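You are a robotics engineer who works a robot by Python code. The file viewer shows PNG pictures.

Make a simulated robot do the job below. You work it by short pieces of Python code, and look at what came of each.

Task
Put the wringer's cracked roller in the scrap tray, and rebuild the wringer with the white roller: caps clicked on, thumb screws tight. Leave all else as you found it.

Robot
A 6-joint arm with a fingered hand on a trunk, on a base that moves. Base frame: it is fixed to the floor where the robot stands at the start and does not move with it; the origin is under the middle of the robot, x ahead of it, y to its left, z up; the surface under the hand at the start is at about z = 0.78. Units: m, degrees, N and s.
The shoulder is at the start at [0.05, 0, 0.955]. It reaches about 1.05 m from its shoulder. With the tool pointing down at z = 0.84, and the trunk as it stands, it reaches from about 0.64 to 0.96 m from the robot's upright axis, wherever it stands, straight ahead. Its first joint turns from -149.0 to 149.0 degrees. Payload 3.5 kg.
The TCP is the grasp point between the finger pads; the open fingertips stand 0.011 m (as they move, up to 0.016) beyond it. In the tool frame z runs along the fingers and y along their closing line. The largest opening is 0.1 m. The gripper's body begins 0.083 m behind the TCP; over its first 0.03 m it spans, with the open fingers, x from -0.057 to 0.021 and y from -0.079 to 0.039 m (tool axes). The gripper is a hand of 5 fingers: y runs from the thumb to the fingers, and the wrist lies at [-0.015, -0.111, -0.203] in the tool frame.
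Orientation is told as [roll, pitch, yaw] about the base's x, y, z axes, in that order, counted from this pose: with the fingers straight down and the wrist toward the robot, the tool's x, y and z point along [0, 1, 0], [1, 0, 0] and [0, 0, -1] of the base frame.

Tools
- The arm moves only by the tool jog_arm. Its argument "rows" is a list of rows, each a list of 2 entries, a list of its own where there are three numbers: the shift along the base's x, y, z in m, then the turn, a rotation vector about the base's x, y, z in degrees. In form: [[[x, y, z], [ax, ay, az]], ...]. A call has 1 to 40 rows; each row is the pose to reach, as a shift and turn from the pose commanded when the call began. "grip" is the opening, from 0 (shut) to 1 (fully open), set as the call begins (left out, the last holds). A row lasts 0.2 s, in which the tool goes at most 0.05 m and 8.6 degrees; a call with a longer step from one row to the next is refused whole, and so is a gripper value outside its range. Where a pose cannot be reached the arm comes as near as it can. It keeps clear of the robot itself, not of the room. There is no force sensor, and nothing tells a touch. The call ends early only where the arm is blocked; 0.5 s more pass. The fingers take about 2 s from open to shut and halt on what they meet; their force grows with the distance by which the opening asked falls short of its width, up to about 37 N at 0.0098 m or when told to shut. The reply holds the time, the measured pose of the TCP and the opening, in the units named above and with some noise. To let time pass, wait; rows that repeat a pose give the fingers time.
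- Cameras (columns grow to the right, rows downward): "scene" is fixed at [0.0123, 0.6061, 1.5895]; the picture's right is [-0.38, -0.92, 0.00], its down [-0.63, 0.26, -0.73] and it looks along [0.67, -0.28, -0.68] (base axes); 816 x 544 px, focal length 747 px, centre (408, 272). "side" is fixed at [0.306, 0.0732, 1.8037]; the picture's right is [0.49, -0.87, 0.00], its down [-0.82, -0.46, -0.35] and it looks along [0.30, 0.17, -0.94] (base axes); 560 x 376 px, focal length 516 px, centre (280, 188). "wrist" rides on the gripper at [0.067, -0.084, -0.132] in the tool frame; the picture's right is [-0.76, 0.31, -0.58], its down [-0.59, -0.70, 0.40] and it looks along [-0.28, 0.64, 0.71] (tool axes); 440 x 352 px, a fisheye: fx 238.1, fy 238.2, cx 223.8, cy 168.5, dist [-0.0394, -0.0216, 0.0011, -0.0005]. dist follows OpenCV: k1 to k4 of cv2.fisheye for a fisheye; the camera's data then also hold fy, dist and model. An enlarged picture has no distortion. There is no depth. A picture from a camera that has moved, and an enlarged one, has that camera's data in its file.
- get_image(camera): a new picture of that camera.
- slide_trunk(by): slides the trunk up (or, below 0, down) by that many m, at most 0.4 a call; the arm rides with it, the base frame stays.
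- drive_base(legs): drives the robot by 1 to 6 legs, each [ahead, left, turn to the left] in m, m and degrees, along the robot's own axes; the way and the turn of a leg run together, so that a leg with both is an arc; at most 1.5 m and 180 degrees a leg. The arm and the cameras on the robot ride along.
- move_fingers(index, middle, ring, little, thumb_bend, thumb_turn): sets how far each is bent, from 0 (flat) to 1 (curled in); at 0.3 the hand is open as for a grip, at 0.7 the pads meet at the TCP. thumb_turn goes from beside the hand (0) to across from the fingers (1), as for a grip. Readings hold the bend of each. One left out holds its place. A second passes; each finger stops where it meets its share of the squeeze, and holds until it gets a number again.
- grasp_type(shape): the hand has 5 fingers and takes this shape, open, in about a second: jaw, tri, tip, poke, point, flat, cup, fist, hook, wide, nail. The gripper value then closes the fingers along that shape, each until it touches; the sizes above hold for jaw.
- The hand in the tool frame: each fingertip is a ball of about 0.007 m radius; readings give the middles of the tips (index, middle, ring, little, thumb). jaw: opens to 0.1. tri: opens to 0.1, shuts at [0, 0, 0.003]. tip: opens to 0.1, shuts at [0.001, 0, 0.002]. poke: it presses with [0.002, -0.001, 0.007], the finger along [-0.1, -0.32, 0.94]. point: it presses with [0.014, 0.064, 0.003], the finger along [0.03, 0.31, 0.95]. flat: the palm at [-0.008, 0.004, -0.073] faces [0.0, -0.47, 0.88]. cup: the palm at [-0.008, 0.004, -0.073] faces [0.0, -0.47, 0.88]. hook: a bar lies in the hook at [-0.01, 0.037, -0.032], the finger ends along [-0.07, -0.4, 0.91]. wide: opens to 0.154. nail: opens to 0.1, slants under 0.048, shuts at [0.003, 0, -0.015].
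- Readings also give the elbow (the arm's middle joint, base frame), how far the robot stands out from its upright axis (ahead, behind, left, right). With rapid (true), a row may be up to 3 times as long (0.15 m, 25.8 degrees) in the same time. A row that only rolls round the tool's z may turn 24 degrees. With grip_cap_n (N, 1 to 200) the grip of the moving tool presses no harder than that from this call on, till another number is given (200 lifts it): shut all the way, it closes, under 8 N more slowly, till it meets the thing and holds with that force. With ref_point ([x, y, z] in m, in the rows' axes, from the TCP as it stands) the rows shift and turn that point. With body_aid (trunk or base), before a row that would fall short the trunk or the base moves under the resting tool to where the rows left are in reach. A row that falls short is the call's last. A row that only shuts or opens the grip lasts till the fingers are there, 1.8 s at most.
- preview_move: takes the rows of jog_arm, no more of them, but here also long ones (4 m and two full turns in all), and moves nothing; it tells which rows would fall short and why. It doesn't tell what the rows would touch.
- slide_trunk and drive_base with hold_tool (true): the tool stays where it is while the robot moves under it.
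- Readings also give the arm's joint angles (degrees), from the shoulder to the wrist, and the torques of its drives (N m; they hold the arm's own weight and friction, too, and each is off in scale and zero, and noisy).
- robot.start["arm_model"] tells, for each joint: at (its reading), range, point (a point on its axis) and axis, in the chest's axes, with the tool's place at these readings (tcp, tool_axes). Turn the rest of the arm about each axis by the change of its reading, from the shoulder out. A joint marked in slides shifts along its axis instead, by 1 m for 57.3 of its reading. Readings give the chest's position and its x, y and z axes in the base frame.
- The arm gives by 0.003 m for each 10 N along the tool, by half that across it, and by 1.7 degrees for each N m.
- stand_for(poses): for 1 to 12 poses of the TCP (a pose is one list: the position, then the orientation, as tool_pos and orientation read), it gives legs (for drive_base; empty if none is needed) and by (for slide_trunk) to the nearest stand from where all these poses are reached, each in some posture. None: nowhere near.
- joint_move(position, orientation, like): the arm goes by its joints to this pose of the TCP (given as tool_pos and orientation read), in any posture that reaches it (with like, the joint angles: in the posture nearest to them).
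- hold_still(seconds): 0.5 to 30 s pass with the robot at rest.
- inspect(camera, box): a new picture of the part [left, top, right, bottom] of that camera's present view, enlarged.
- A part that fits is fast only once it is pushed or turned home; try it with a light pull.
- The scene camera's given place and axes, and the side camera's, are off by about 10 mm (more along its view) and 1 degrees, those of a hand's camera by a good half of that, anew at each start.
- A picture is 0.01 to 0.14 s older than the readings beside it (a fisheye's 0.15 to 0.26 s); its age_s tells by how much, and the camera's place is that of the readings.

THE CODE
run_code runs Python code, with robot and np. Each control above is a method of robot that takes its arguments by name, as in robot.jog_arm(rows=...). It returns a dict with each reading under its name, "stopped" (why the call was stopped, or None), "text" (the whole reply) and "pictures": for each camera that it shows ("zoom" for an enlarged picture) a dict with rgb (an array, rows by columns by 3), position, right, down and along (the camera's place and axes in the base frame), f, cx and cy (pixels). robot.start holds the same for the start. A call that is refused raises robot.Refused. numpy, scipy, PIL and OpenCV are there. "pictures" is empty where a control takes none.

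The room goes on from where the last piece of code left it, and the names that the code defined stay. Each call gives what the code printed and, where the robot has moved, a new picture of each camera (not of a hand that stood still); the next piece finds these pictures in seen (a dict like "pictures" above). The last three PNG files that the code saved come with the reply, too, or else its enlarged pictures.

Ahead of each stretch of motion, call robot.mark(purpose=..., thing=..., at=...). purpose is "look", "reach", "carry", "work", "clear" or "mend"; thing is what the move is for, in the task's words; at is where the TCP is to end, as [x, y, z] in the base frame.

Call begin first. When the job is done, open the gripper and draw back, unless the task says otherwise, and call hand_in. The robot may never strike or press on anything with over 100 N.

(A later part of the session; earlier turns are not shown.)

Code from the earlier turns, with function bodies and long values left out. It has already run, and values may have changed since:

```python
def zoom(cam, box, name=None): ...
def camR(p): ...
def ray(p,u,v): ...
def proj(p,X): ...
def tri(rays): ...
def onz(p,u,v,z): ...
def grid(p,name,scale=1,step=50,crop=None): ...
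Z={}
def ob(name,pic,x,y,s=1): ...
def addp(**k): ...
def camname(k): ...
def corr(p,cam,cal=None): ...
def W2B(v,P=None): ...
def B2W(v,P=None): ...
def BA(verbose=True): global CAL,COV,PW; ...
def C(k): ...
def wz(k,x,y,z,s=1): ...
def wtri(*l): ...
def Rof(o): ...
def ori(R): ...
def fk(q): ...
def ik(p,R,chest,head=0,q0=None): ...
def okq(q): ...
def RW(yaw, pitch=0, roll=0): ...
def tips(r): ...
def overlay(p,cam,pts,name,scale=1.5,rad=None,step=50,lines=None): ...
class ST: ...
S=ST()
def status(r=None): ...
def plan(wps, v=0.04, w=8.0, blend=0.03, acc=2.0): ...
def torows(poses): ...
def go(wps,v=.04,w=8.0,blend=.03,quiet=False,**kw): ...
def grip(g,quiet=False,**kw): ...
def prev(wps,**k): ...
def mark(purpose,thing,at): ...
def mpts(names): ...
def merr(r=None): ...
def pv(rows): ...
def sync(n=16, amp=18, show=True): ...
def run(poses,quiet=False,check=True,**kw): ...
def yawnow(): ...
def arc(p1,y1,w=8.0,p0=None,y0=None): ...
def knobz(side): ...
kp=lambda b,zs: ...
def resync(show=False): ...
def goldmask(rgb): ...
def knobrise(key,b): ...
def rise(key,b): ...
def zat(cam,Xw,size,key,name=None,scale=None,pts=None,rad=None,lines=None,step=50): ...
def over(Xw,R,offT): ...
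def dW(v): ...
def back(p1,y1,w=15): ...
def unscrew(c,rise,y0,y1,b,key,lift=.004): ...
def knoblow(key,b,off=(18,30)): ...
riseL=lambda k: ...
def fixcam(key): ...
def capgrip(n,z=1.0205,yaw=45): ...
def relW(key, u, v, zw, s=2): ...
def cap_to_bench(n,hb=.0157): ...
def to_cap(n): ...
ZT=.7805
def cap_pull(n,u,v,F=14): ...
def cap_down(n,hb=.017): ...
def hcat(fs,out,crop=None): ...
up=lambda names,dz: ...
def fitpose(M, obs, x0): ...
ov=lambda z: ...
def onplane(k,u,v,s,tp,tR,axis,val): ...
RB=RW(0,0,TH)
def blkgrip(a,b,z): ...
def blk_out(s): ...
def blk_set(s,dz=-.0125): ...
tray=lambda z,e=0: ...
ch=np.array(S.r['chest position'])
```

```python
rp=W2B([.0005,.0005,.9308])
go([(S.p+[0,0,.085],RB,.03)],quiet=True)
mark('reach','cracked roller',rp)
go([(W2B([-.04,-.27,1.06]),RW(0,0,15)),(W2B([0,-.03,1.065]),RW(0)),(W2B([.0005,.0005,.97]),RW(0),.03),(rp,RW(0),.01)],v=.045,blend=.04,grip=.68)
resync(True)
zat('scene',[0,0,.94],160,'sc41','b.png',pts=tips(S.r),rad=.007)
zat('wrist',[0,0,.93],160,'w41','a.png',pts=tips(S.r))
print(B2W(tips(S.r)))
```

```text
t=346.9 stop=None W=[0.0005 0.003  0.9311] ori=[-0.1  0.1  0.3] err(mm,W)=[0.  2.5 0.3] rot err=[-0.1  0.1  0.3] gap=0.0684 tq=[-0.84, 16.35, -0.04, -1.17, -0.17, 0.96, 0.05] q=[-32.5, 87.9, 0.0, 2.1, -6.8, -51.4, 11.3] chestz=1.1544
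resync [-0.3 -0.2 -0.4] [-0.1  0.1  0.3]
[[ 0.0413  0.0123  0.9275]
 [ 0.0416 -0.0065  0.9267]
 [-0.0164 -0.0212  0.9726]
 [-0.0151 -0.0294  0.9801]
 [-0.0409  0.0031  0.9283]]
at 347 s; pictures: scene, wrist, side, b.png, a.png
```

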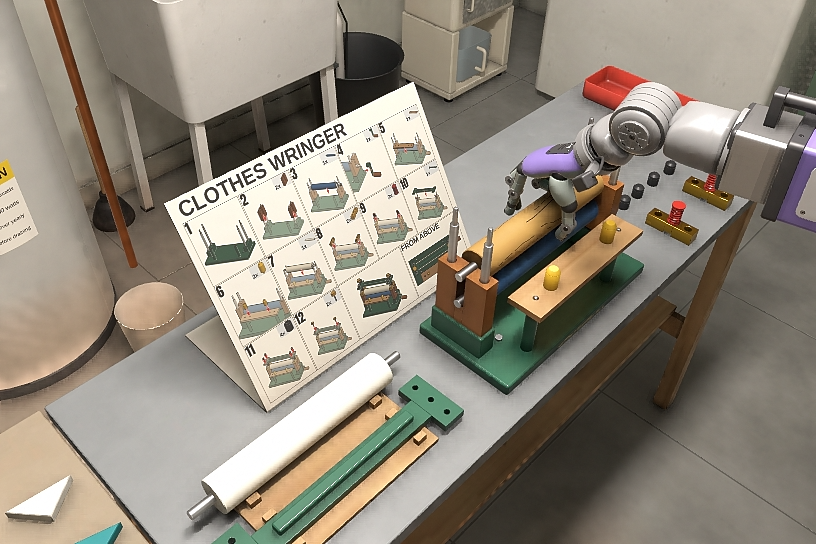

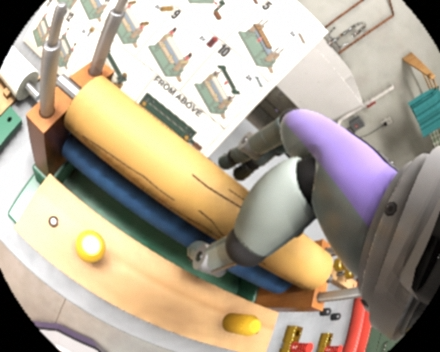

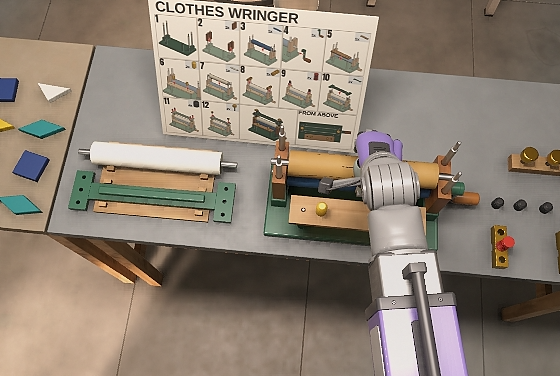

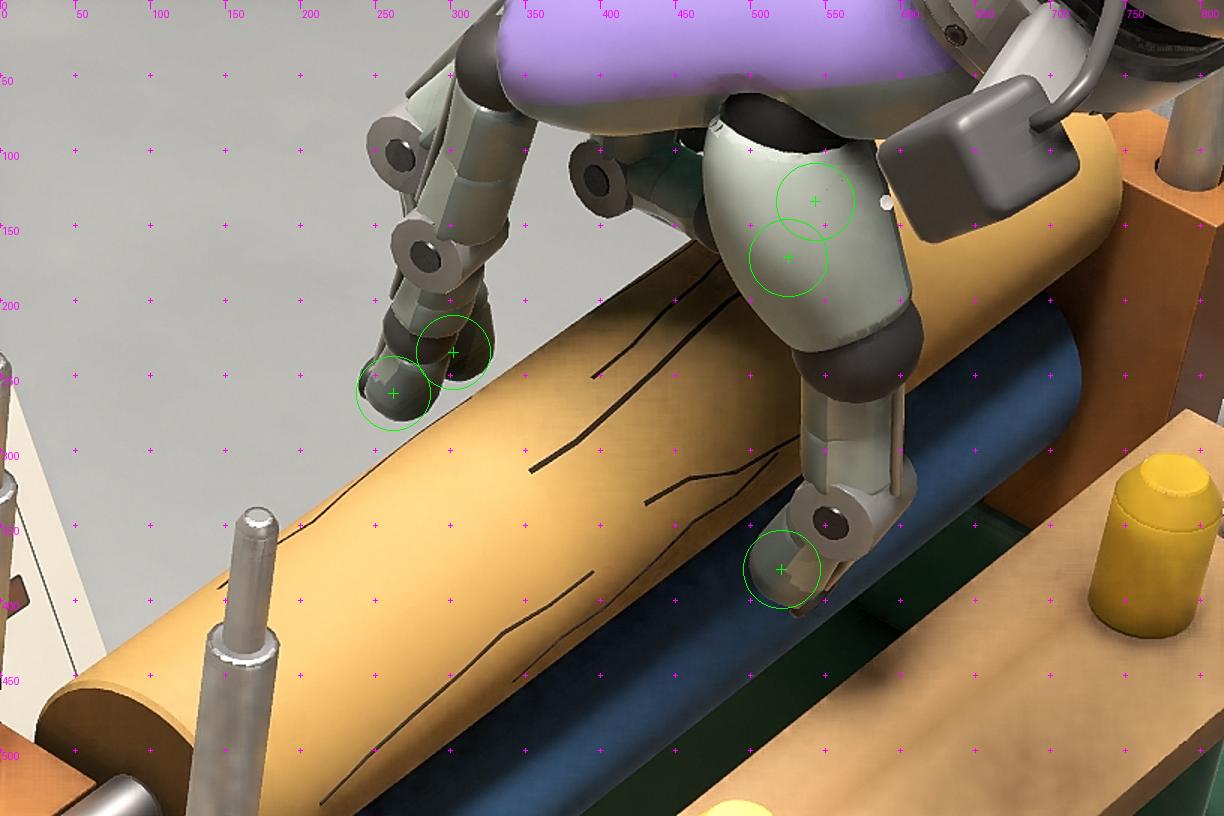

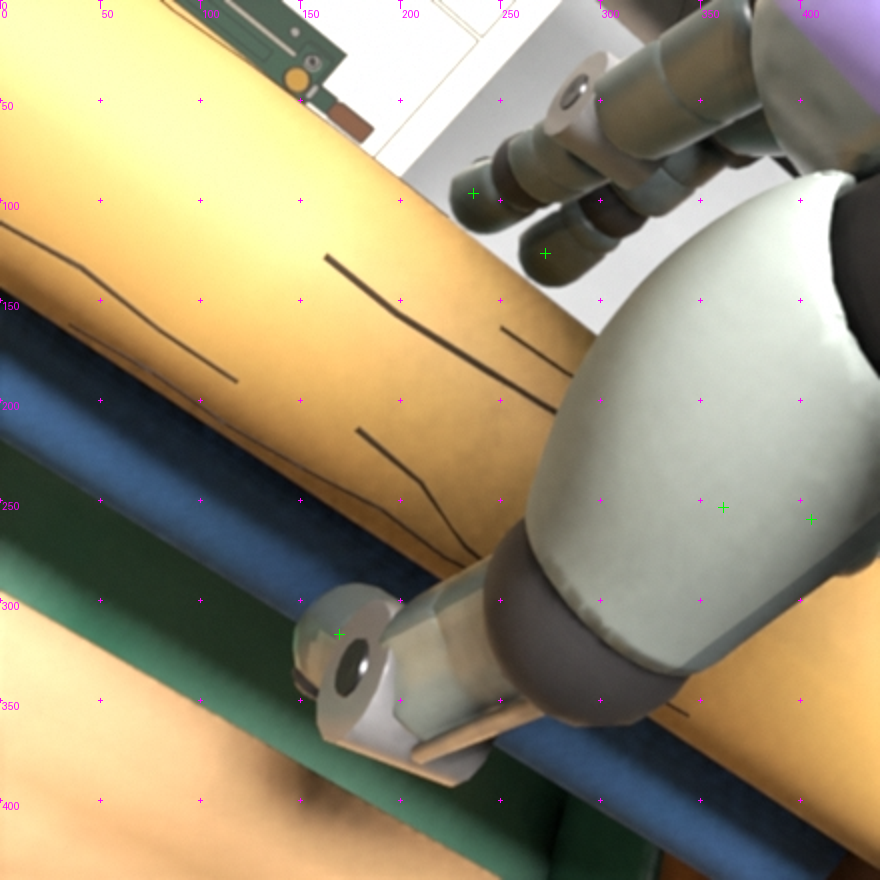

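```python
mark('work','cracked roller',W2B([0,0,1.07]))
run([(S.p+dW([0,-.0012,-.0012]),RW(0))]*6,grip=.2,grip_cap_n=28); print(S.r['fingertips'])
rolG=(S.p.copy(),S.r)
zat('wrist',[0,.15,.93],110,'wRG',None)
go([(S.p+[0,0,.022],RW(0),.006)]); print(S.r['fingertips'])
ax=lambda z:[W2B([0,b,z]) for b in (.168,-.168)]
zat('scene',[0,.15,.95],136,'sc42','a.png',pts=ax(.951))
zat('side',[0,.15,.95],93,'si42L','c1.png',pts=ax(.951)); zat('side',[0,-.15,.95],93,'si42R','c2.png',pts=ax(.951)); hcat(['c1.png','c2.png'],'c.png',(300,0,900,752))
```

```text
t=348.5 stop=None W=[0.0009 0.0013 0.9294] ori=[-0.1  0.  -0.3] err(mm,W)=[0.7 2.1 0.2] rot err=[-0.1 -0.  -0.3] gap=0.0355 tq=[0.17, 15.05, 0.51, -4.58, -0.03, 0.1, 0.08] q=[-32.5, 87.8, 0.0, 2.0, -7.2, -51.3, 11.9] chestz=1.1544
[[0.0093, 0.0266, 0.0042], [-0.0095, 0.0271, 0.0036], [-0.0227, -0.019, -0.0482], [-0.0319, -0.0169, -0.0568], [0.0004, -0.0288, 0.0029]]
t=350.4 stop=None W=[ 0.0003 -0.0013  0.9521] ori=[-0.1  0.2 -0.2] err(mm,W)=[ 0.1 -0.5  0.9] rot err=[-0.2  0.1 -0.2] gap=0.0338 tq=[0.01, 21.68, 0.05, 0.26, -0.12, 1.64, 0.16] q=[-32.3, 90.3, 0.0, 2.0, -6.8, -53.9, 11.3] chestz=1.1545
[[0.0088, 0.0261, 0.0043], [-0.0103, 0.0261, 0.0042], [-0.0236, -0.0203, -0.0549], [-0.032, -0.0162, -0.0628], [0.0003, -0.0299, 0.0034]]
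at 350 s; pictures: scene, wrist, side, a.png, c.png
```

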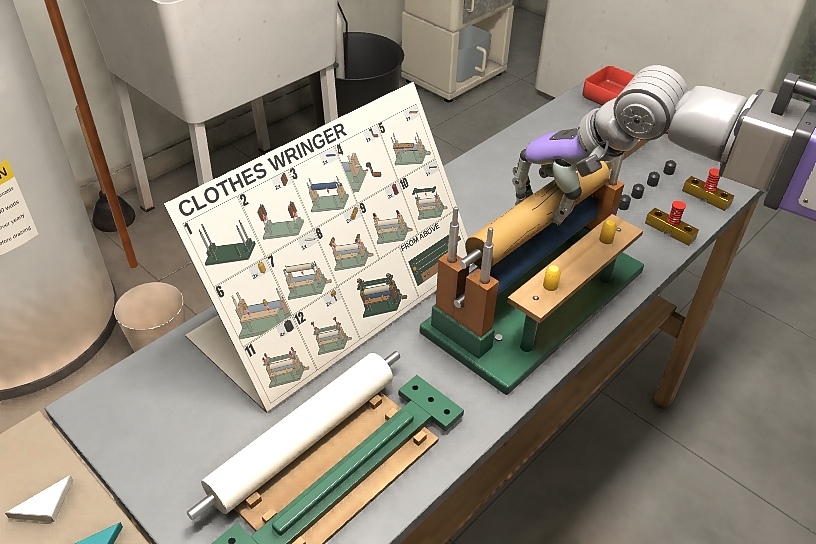

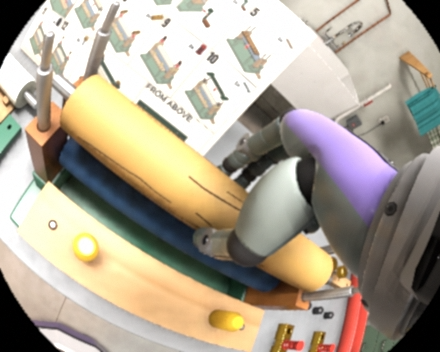

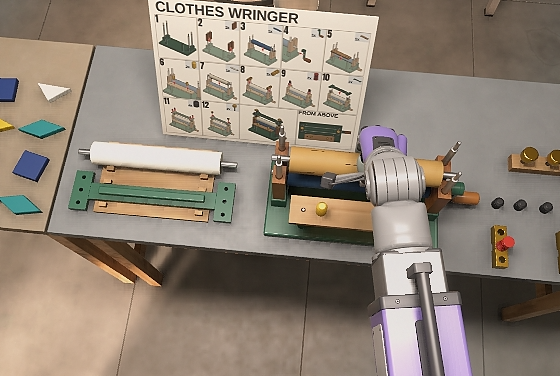

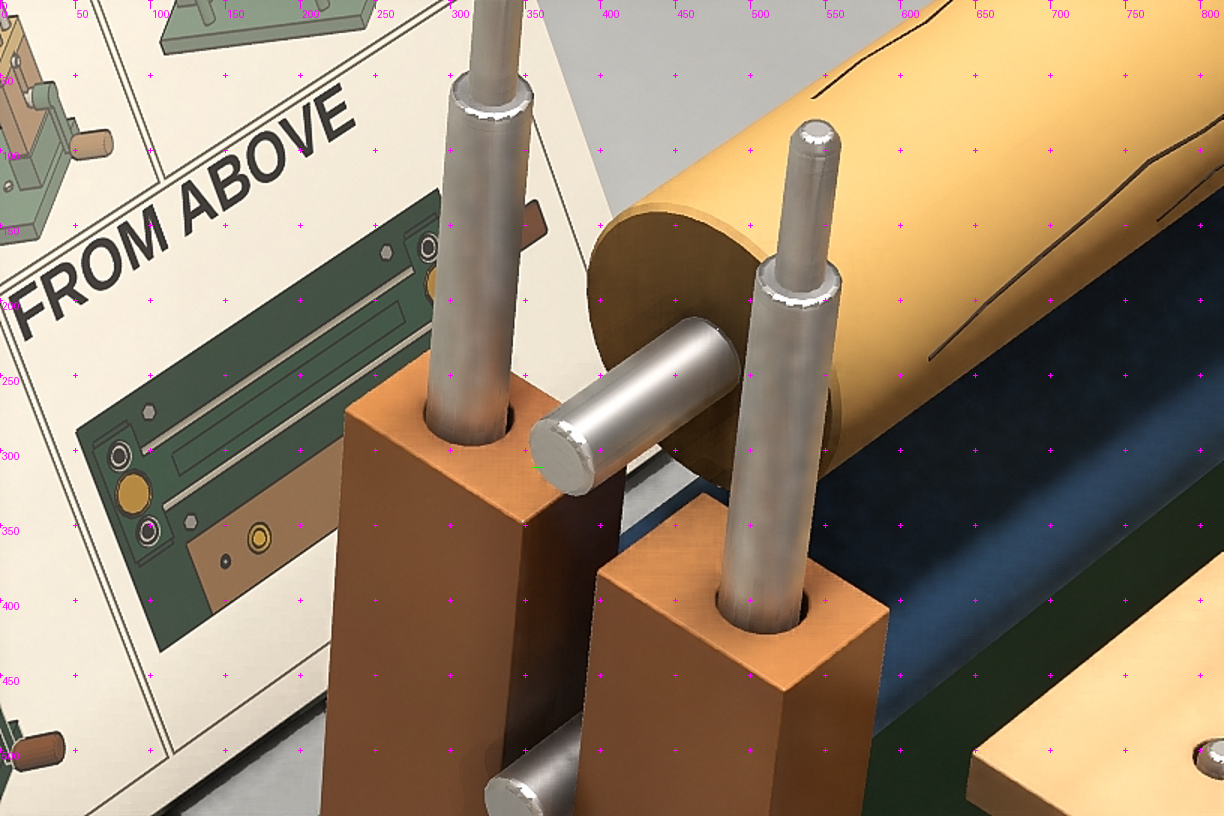

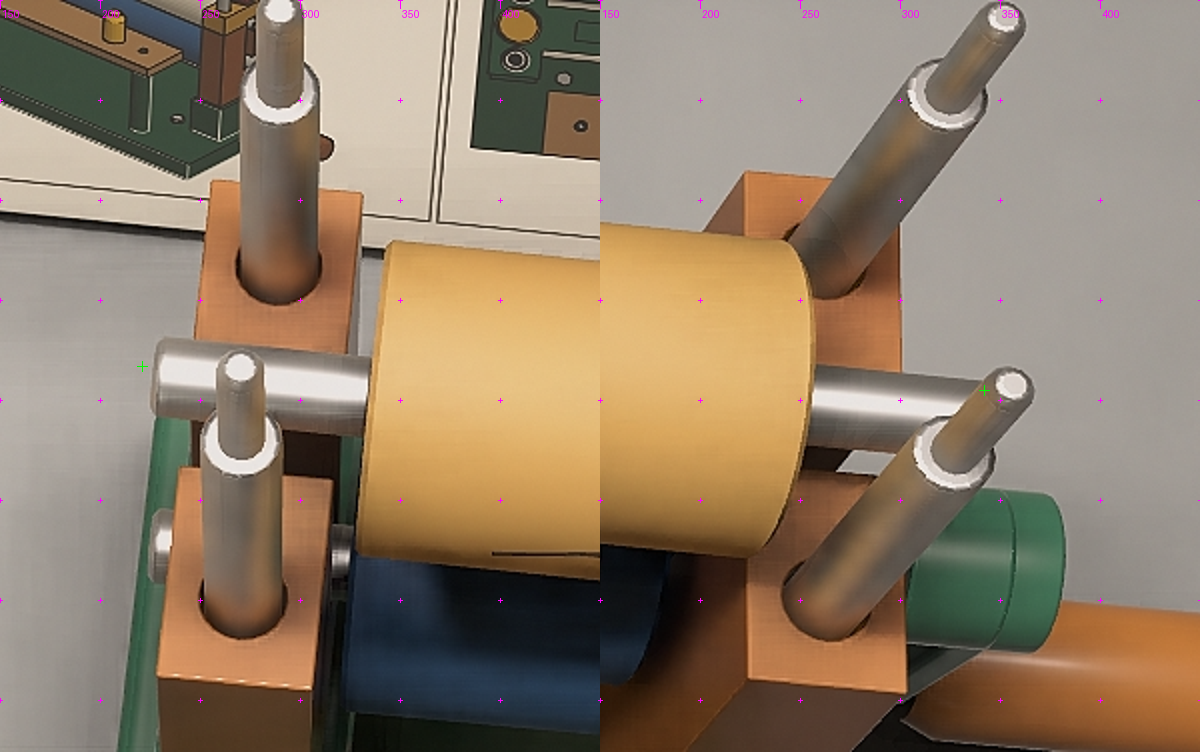

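```python
TR=np.array([.076,-.6185]); RT=RW(-90)
w=[(W2B([0,0,1.075]),RW(0),.02),(W2B([.0,-.17,1.08]),RW(-20),.035),(W2B([*TR,1.05]),RT,.035),(W2B([*TR,.862]),RT,.025)]
ok,_,t=pv(torows(plan(w+[(W2B([*TR,.81]),RT,.025)],blend=.04)[::2])); print(ok,t)
assert ok
mark('carry','cracked roller',W2B([*TR,.812]))
go(w,blend=.04,w=6.5)
resync(True)
Z['scT2']=zoom('scene',[570,30,790,190])
def cyl(c,half,r,axis):
    e=np.eye(3)[axis]; u=np.eye(3)[1-axis]; t=np.linspace(0,2*np.pi,25)
    return [W2B(np.array(c)+s*half*e+r*(np.outer(np.cos(t),u)+np.outer(np.sin(t),[0,0,1]))) for s in (-1,1)]
tray=lambda z: W2B([[-.105,-.571,z],[.286,-.571,z],[.286,-.663,z],[-.105,-.663,z],[-.105,-.571,z]])
overlay(Z['scT2'],'scene',None,'a.png',1.5,lines=[tray(.82)]+cyl([*TR,.861],.134,.024,0))
zat('wrist',[.1,-.617,.83],300,'w43','b.png',lines=[tray(.82)]+cyl([*TR,.861],.134,.024,0))
```

```text
True every row is in reach
fingertips at the last pose, as now bent (base frame): [[1.025, -0.446, 0.817], [1.007, -0.454, 0.817], [0.977, -0.416, 0.876], [0.97, -0.423, 0.884], [0.995, -0.398, 0.818]]
t=357.8 stop=None W=[ 0.0757 -0.6188  0.8632] ori=[  0.1   0.1 -90.3] err(mm,W)=[-0.3 -0.3  1.2] rot err=[ 0.1 -0.1 -0.3] gap=0.0337 tq=[-0.16, 32.0, 0.51, -3.22, -1.4, 0.79, 0.2] q=[7.8, 83.9, 0.0, 18.3, -34.0, -66.9, 68.2] chestz=1.1535
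resync [0.  0.  0.4] [ 0.1 -0.1 -0.3]
at 358 s; pictures: scene, wrist, side, a.png, b.png
```

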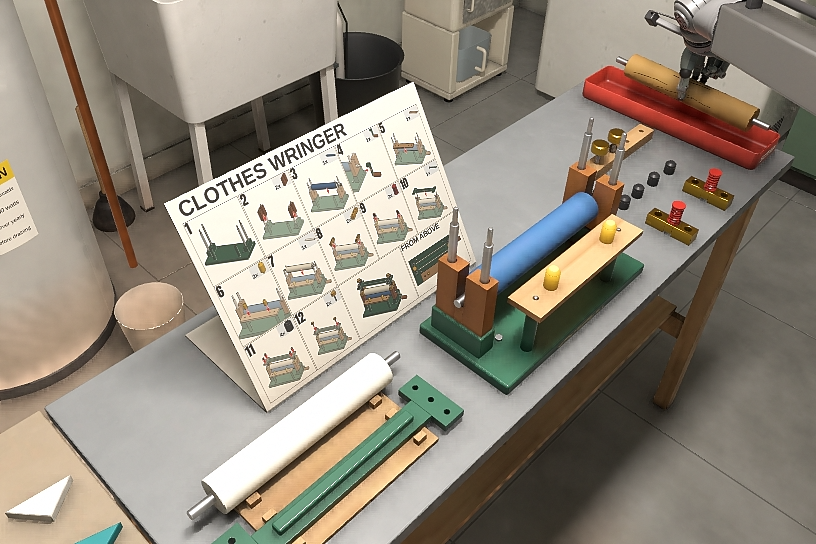

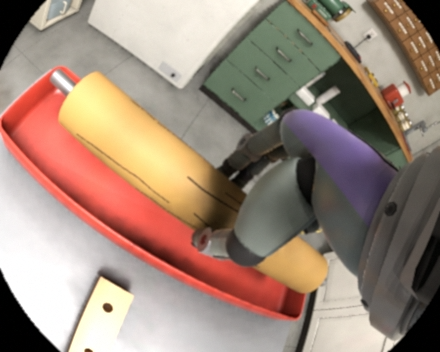

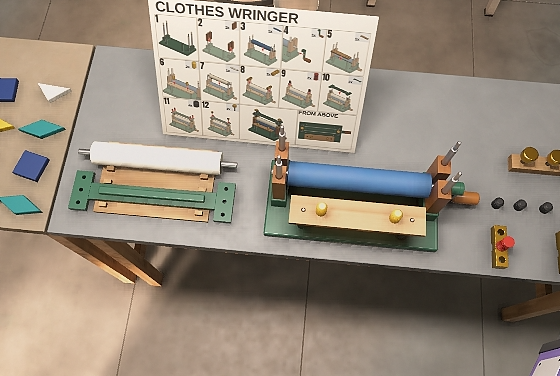

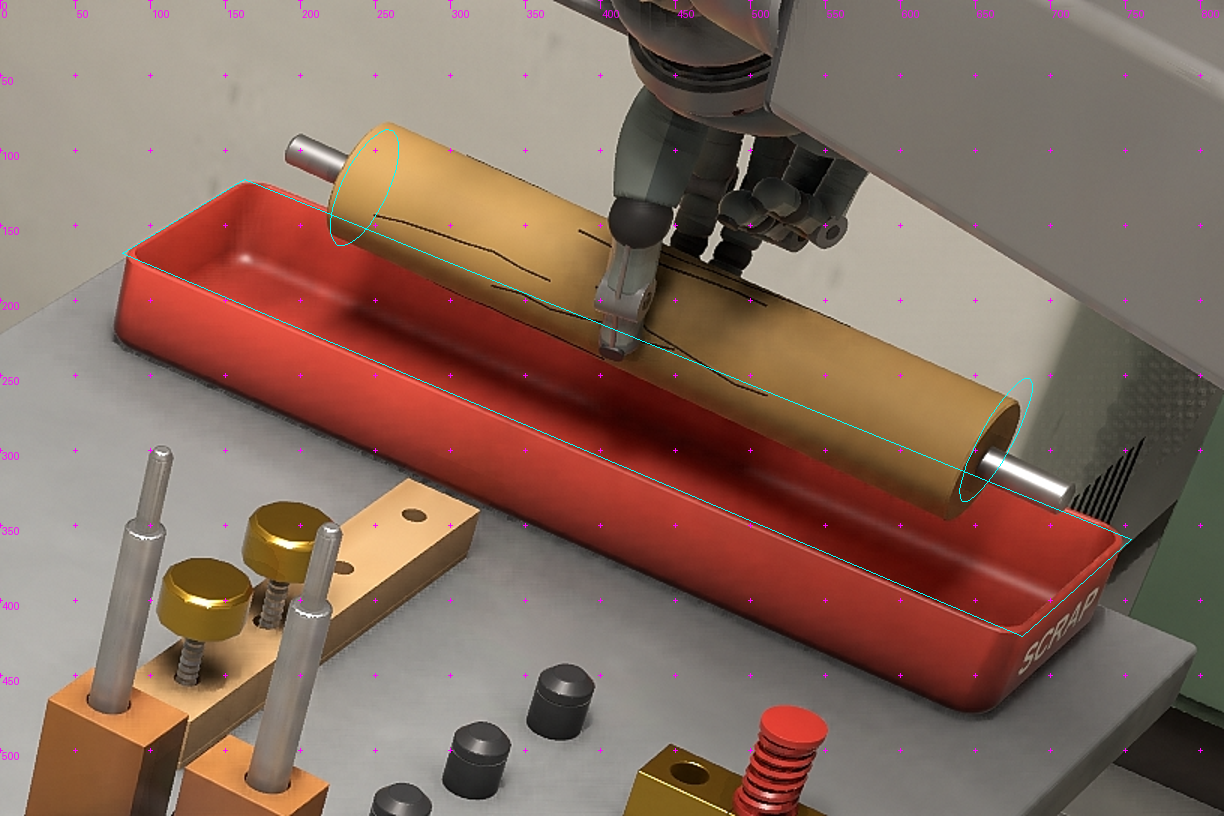

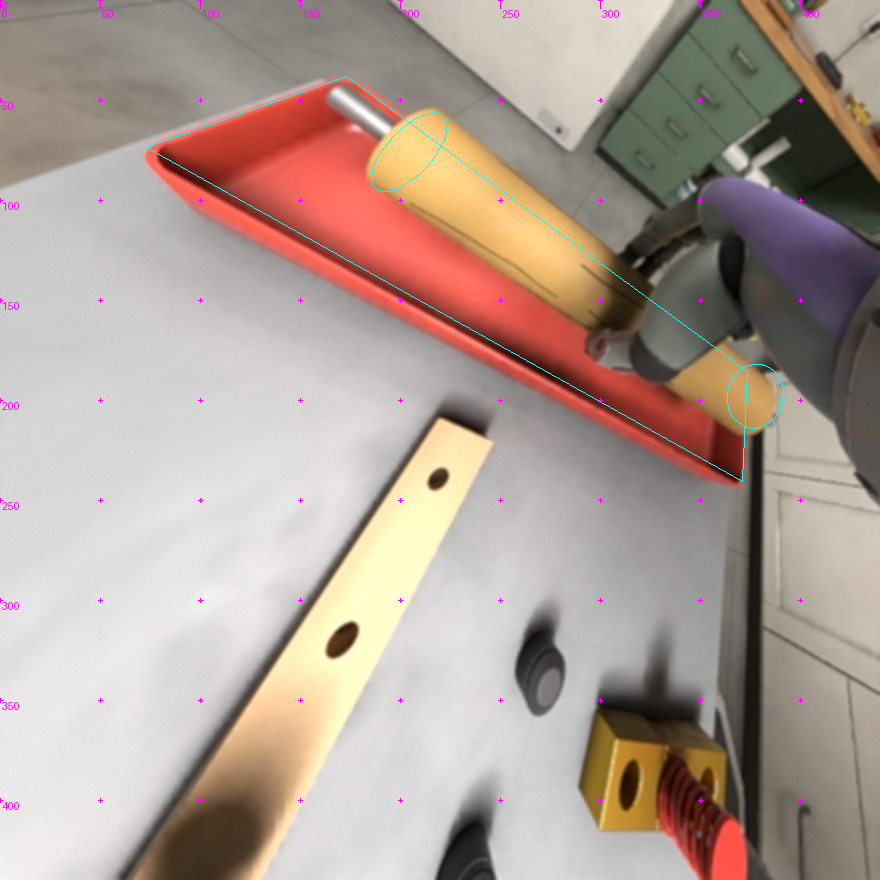

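```python
go([(S.p+dW([.002,0,-.035]),RT,.012),(S.p+dW([.002,0,-.049]),RT,.004)])
Z['scT3']=zoom('scene',[570,30,790,190]); overlay(Z['scT3'],'scene',None,'a.png',1.5,lines=[tray(.82)]+cyl([*TR,.808],.134,.024,0))
zat('wrist',[.1,-.617,.81],200,'w44','b.png',lines=[tray(.82)])
```

```text
t=359.6 stop=None W=[ 0.0788 -0.6205  0.8135] ori=[ -0.2   0.1 -89.9] err(mm,W)=[ 0.7 -2.   0.1] rot err=[0.  0.2 0.1] gap=0.0332 tq=[-0.32, 31.8, 0.68, -6.07, -1.33, 0.77, 0.18] q=[7.8, 80.4, 0.0, 18.8, -34.8, -63.8, 69.8] chestz=1.1535
at 360 s; pictures: scene, wrist, side, a.png, b.png
```

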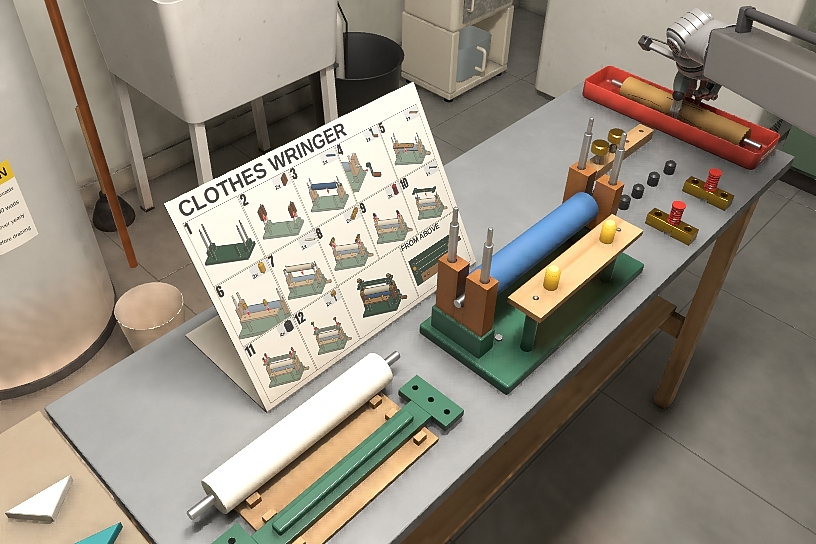

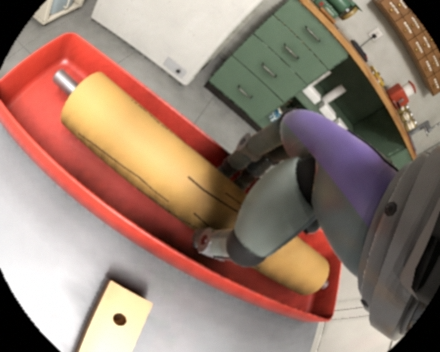

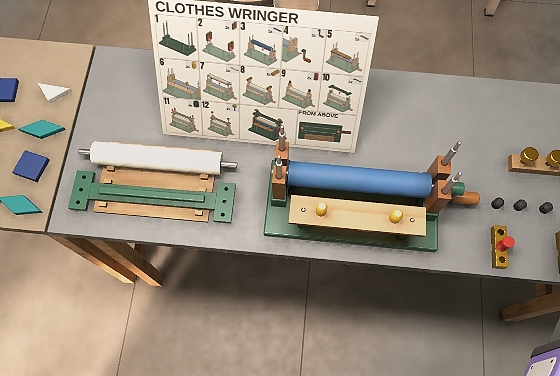

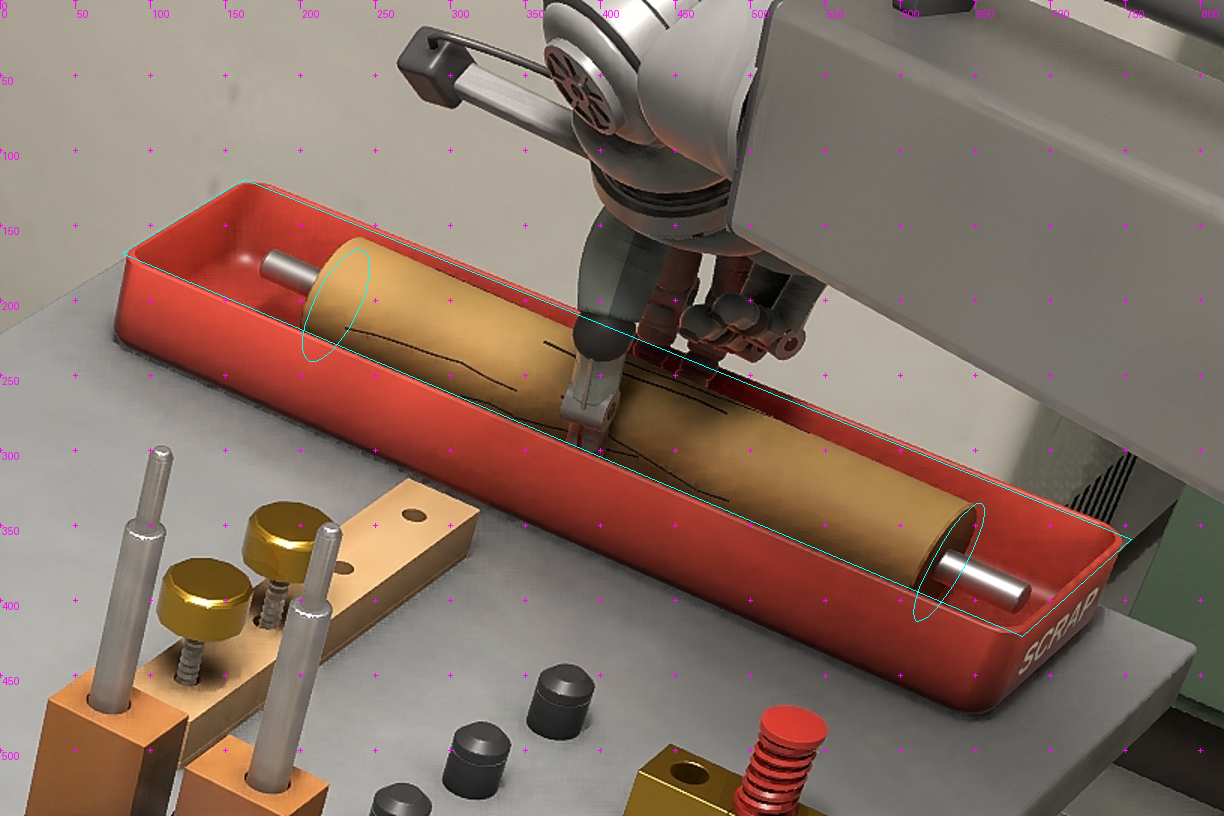

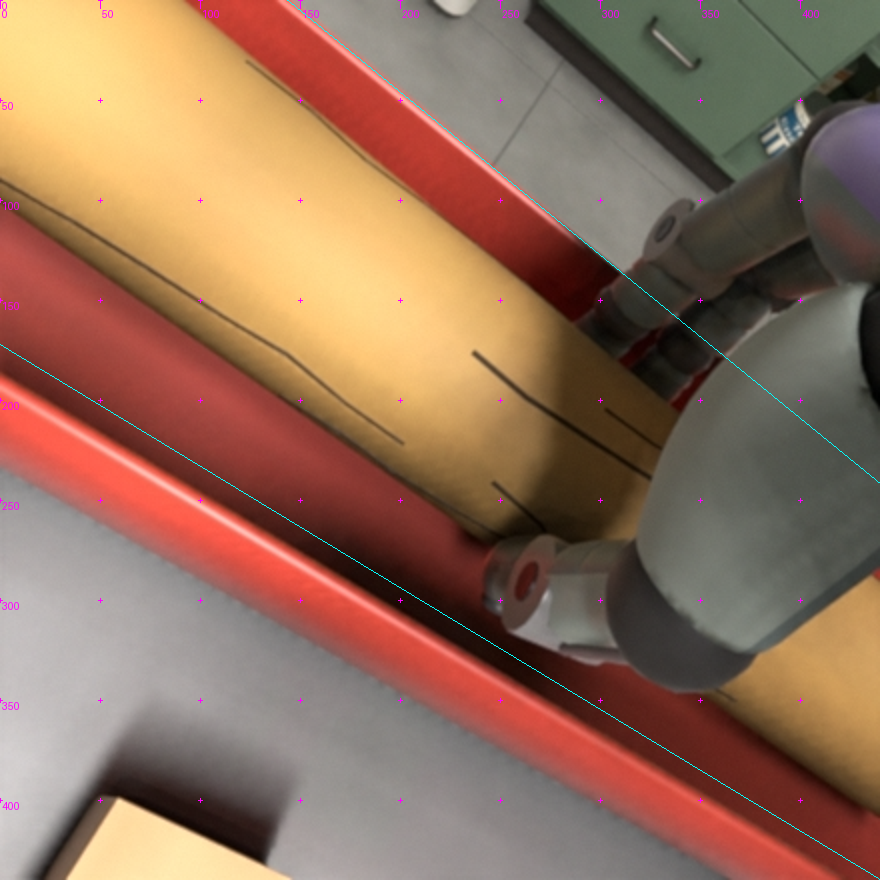

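```python
go([(S.p+dW([0,.002,-.005]),RT,.003)])
mark('clear','cracked roller',S.p+[0,0,.1])
grip(.57)
Z['scT4']=zoom('scene',[570,30,790,190]); overlay(Z['scT4'],'scene',None,'a.png',1.5,lines=[tray(.82)]+cyl([*TR,.808],.134,.024,0))
zat('side',[.03,.412,.81],220,'si45','b.png',pts=mpts(['wrL','wrR']))
zat('scene',[.03,.58,.81],136,'sc45L','c1.png',1,pts=mpts(['wrL','wrR'])); zat('scene',[.03,.245,.81],136,'sc45R','c2.png',1,pts=mpts(['wrL','wrR'])); hcat(['c1.png','c2.png'],'c.png',(150,0,700,544))
```

```text
t=360.4 stop=None W=[ 0.0794 -0.6183  0.8108] ori=[ -0.2   0.  -89.9] err(mm,W)=[ 1.4 -1.8  2.4] rot err=[-0.1  0.2  0.1] gap=0.0338 tq=[-3.48, 22.92, -0.04, -5.17, -0.19, 0.41, 0.13] q=[7.6, 80.2, 0.0, 18.8, -35.0, -63.8, 70.1] chestz=1.1548
t=362.1 stop=None W=[ 0.0792 -0.6164  0.8119] ori=[ -0.1   0.1 -90.2] err(mm,W)=[1.2 0.1 3.5] rot err=[ 0.1  0.1 -0.2] gap=0.0587 tq=[0.23, 18.67, 0.28, -2.06, -0.44, 0.45, 0.14] q=[7.5, 80.2, 0.0, 18.9, -35.0, -64.0, 70.5] chestz=1.1531
at 362 s; pictures: scene, wrist, side, a.png, b.png, c.png
```

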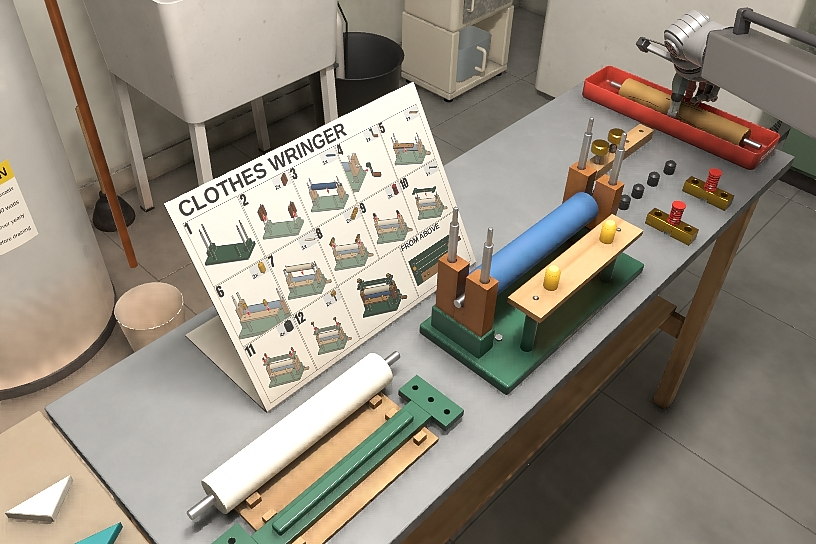

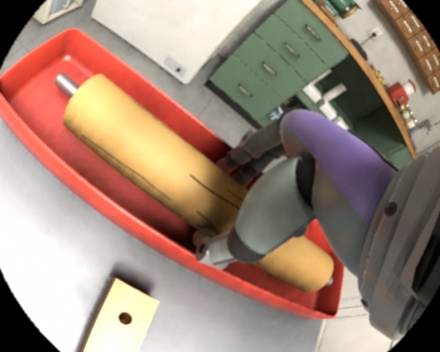

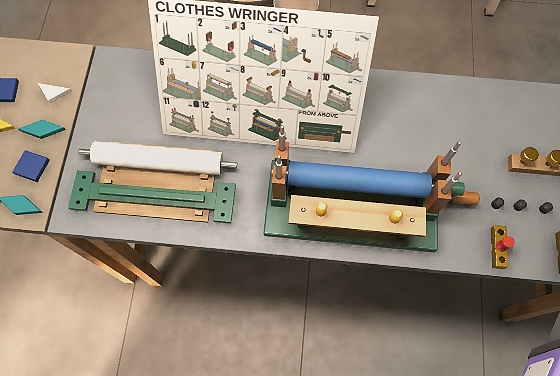

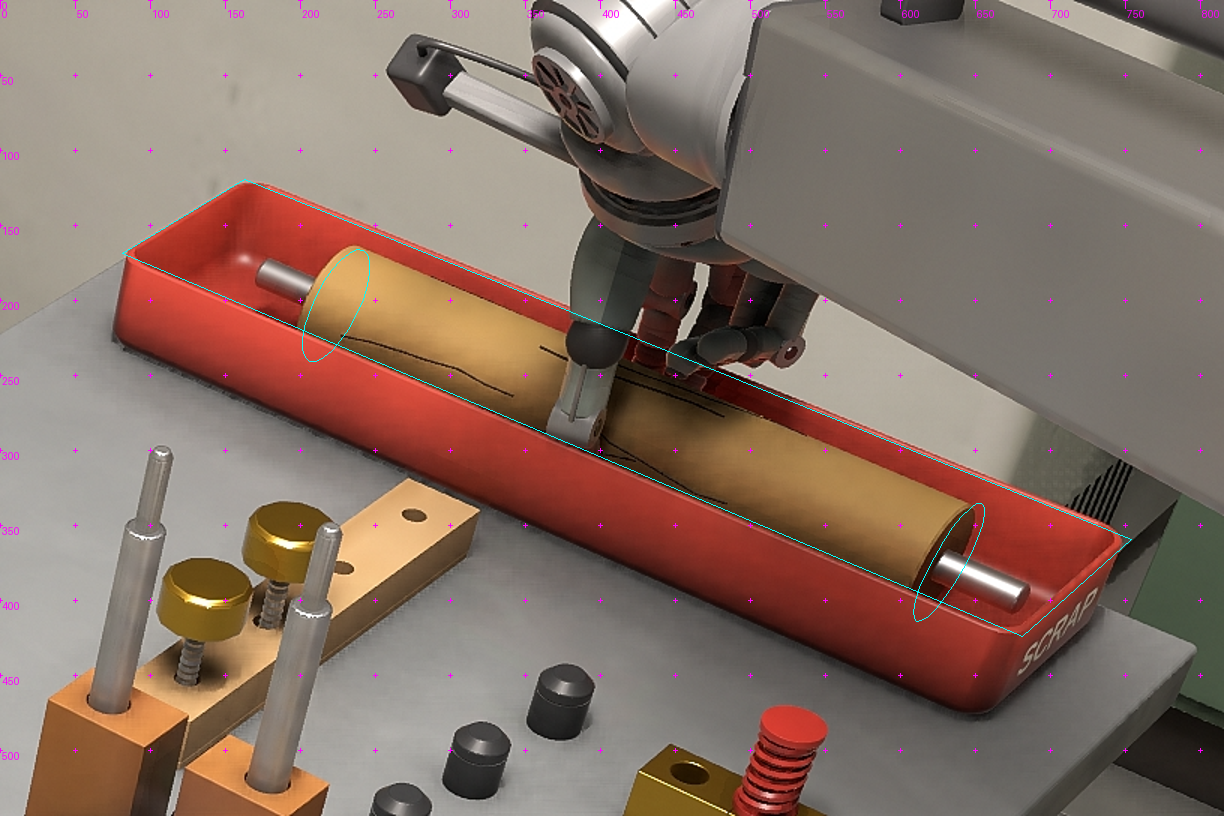

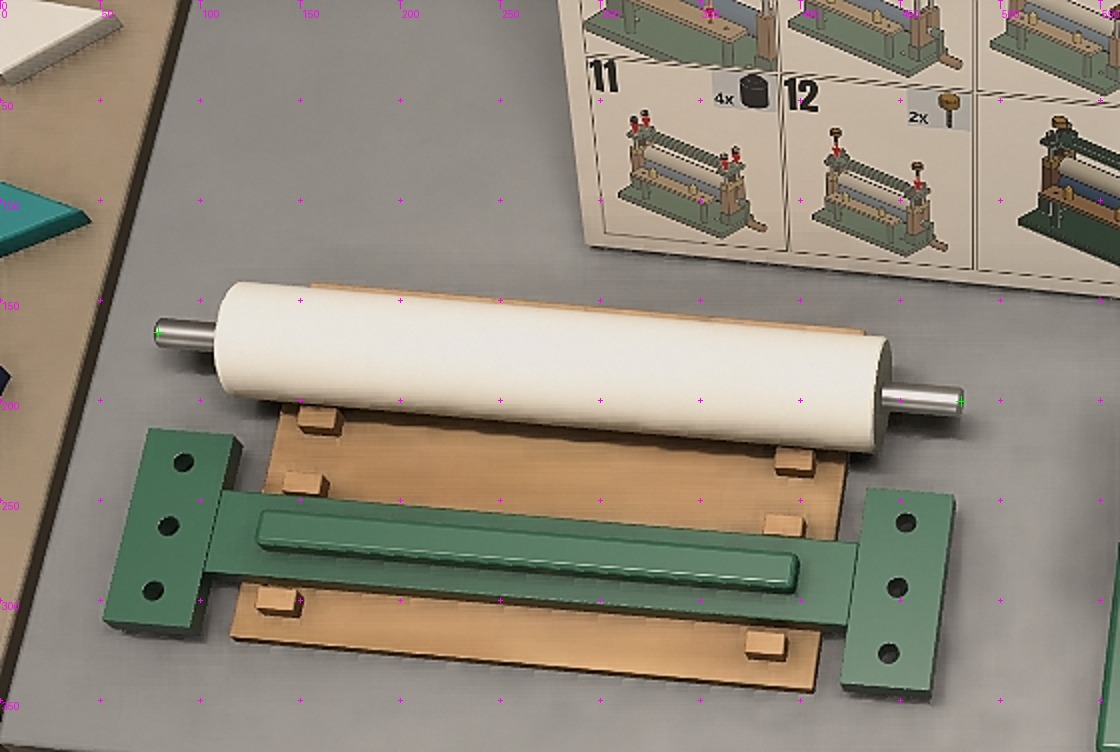

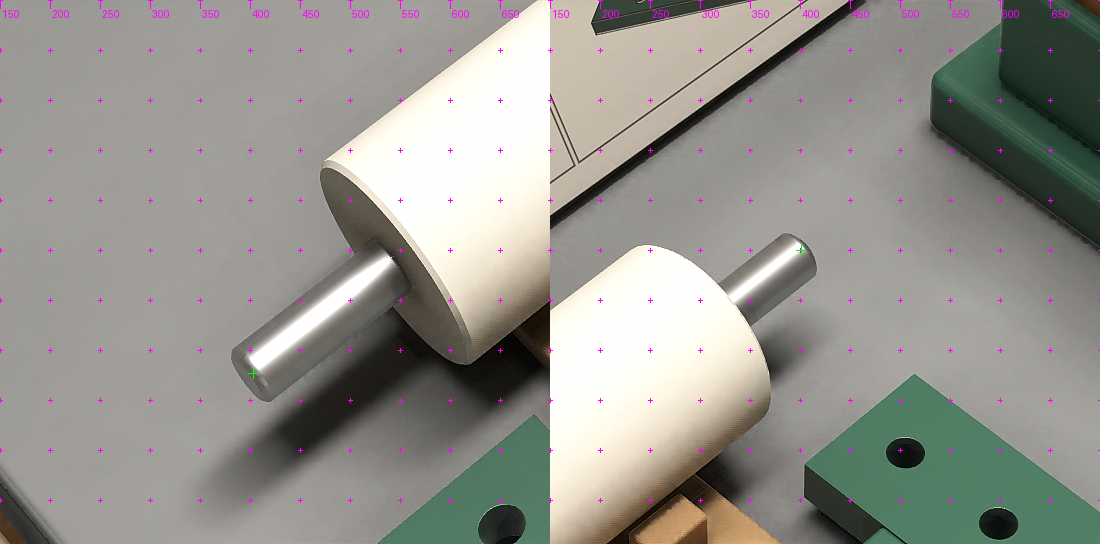

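```python
wc=np.array([.0322,.4129,.8149]); RWr=RW(.38)
go([(S.p+[0,0,.05],RT,.015)],quiet=True)
mark('reach','white roller',W2B(wc+[0,0,.001]))
go([(W2B([.06,-.59,1.0]),RW(-85)),(W2B([-.01,-.3,1.08]),RW(-50)),(W2B([0,.27,1.08]),RW(0)),(W2B([.03,.41,1.0]),RWr),(W2B(wc+[0,0,.04]),RWr,.03),(W2B(wc+[0,0,-.0003]),RWr,.008)],v=.048,blend=.06,grip=.65)
resync(True)
zat('wrist',wc,200,'w46','a.png',pts=tips(S.r),lines=cyl(wc,.134,.024,1))
zat('scene',wc,200,'sc46','b.png',pts=tips(S.r),rad=.007)
print(B2W(tips(S.r)))
```

```text
t=371.6 stop=None W=[0.0313 0.413  0.8138] ori=[-0.2 -0.1  0.1] err(mm,W)=[-0.9  0.1 -0.8] rot err=[-0.1 -0.2 -0.3] gap=0.0674 tq=[0.23, 21.33, -0.36, -5.03, -0.58, 0.66, 0.13] q=[-65.7, 79.6, 0.0, 15.0, -30.0, -54.2, 54.5] chestz=1.1522
resync [ 0.1  0.  -0.3] [-0.1 -0.2 -0.3]
[[ 0.0697  0.4224  0.8098]
 [ 0.0706  0.4049  0.8098]
 [ 0.0148  0.3907  0.8554]
 [ 0.015   0.381   0.8627]
 [-0.0099  0.4127  0.8108]]
at 372 s; pictures: scene, wrist, side, a.png, b.png
```

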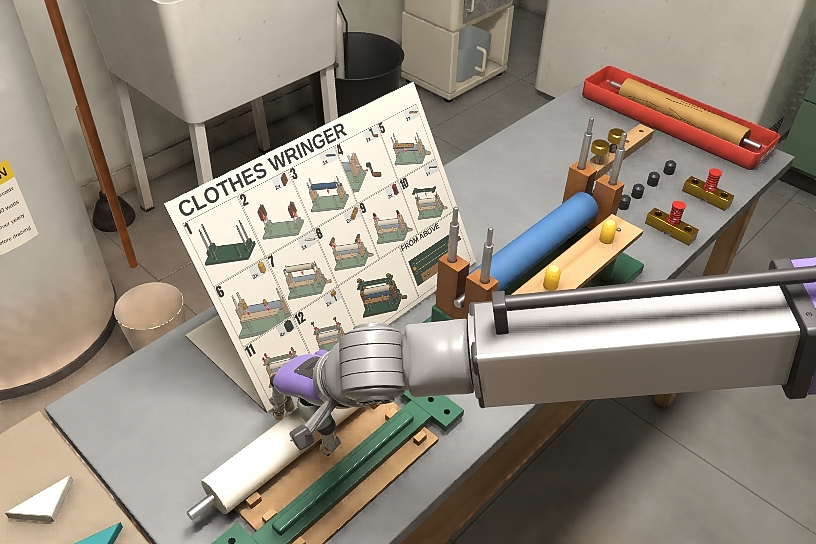

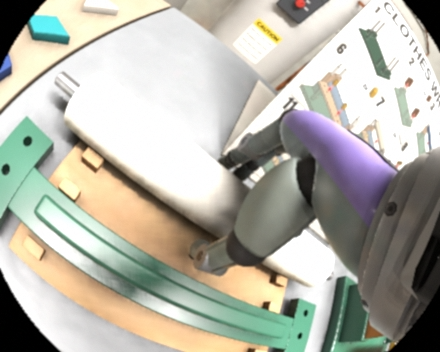

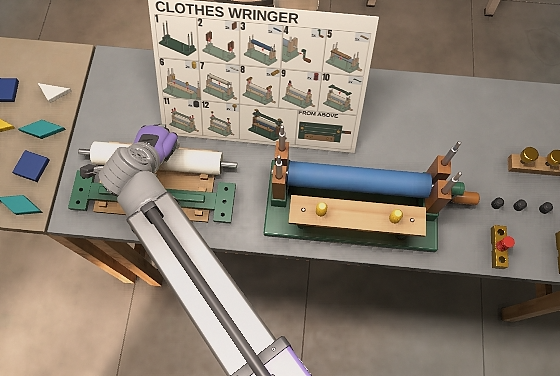

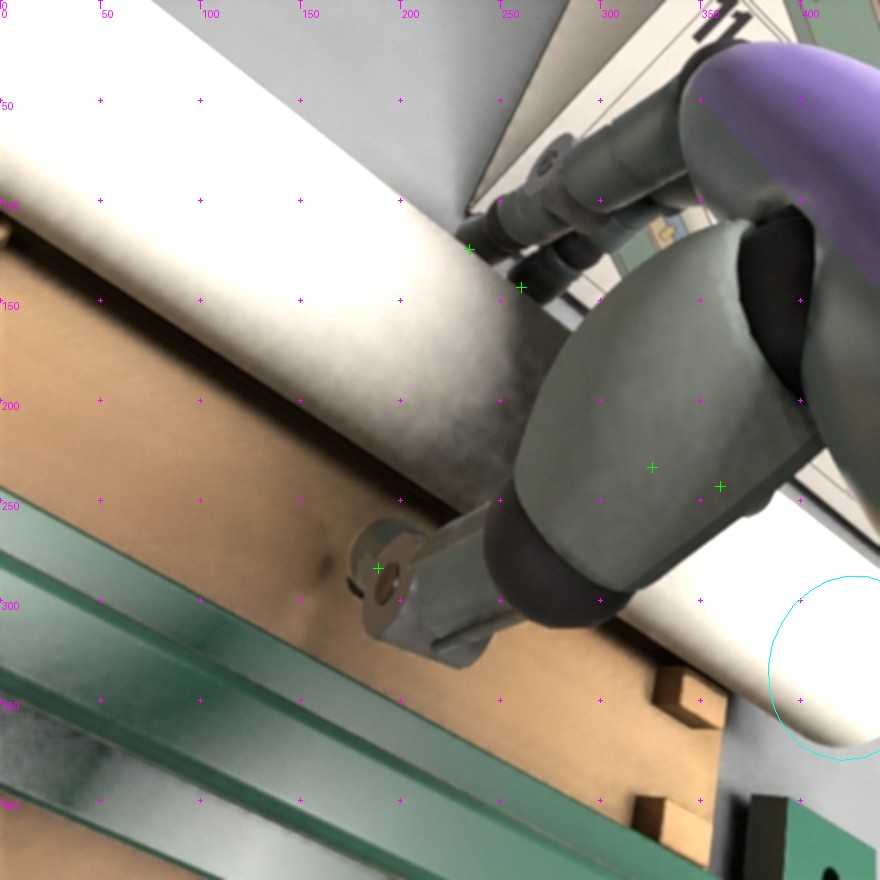

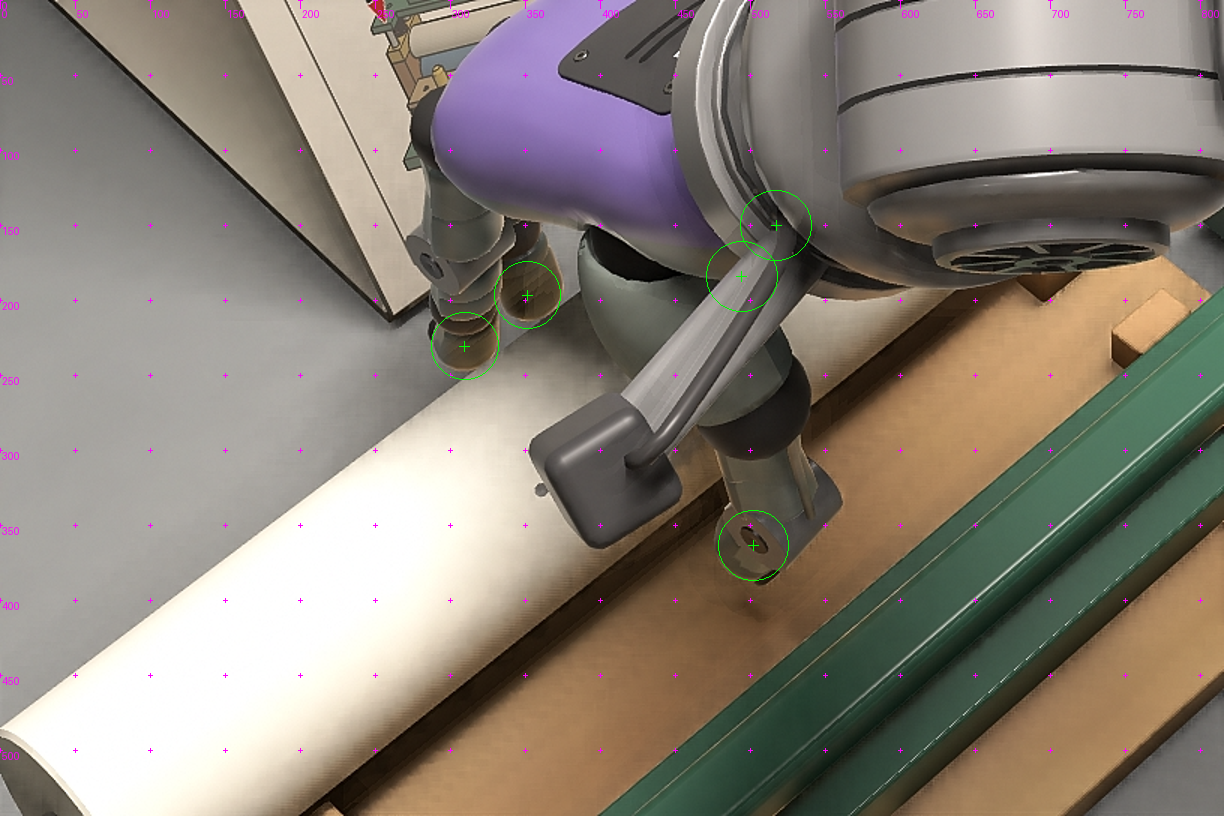

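```python
run([(S.p+dW([.001,-.0012,.001]),RWr)]*6,grip=.2,grip_cap_n=28); print(S.r['fingertips'])
assert S.r['finger_gap']>.028
mark('carry','white roller',W2B([0,0,.93]))
go([(S.p+[0,0,.03],RWr,.012),(W2B([.015,.405,1.075]),RW(0),.035),(W2B([0,0,1.075]),RW(0),.04),(W2B([0,0,1.062]),RW(0),.015)],blend=.04)
resync(True)
ax=lambda z:[W2B([0,b,z]) for b in (.168,-.168,.134,-.134)]
def look_roller(z,tag):
    zat('scene',[0,.15,z],136,'scL'+tag,'a.png',pts=ax(z)); zat('scene',[0,-.15,z],136,'scR'+tag,'b.png',pts=ax(z))
    zat('side',[0,.15,z],93,'siL'+tag,'c1.png',pts=ax(z)); zat('side',[0,-.15,z],93,'siR'+tag,'c2.png',pts=ax(z)); hcat(['c1.png','c2.png'],'c.png',(300,0,900,752))
look_roller(1.062,'47')
```

```text
t=373.3 stop=None W=[0.034  0.4122 0.8168] ori=[-0.1 -0.1  0.7] err(mm,W)=[0.8 0.5 1.5] rot err=[-0.1 -0.1  0.3] gap=0.0365 tq=[-0.61, 20.04, 0.69, -6.62, -0.37, 0.15, 0.07] q=[-65.5, 79.7, 0.0, 15.0, -29.5, -53.9, 53.5] chestz=1.1522
[[0.0081, 0.0286, 0.0045], [-0.0093, 0.0274, 0.0041], [-0.0225, -0.0188, -0.0499], [-0.0314, -0.0179, -0.0586], [0.0002, -0.0291, 0.0029]]
t=378.6 stop=None W=[0.0017 0.0004 1.0603] ori=[0.  0.  0.2] err(mm,W)=[ 1.7  0.4 -1.7] rot err=[0.  0.  0.2] gap=0.0336 tq=[0.09, 21.45, 0.45, 6.01, -0.16, 1.83, 0.17] q=[-32.3, 102.2, 0.0, 2.7, -5.7, -65.5, 9.3] chestz=1.1544
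resync [-0.1  0.1  0. ] [0.  0.  0.2]
at 379 s; pictures: scene, wrist, side, a.png, b.png, c.png
```

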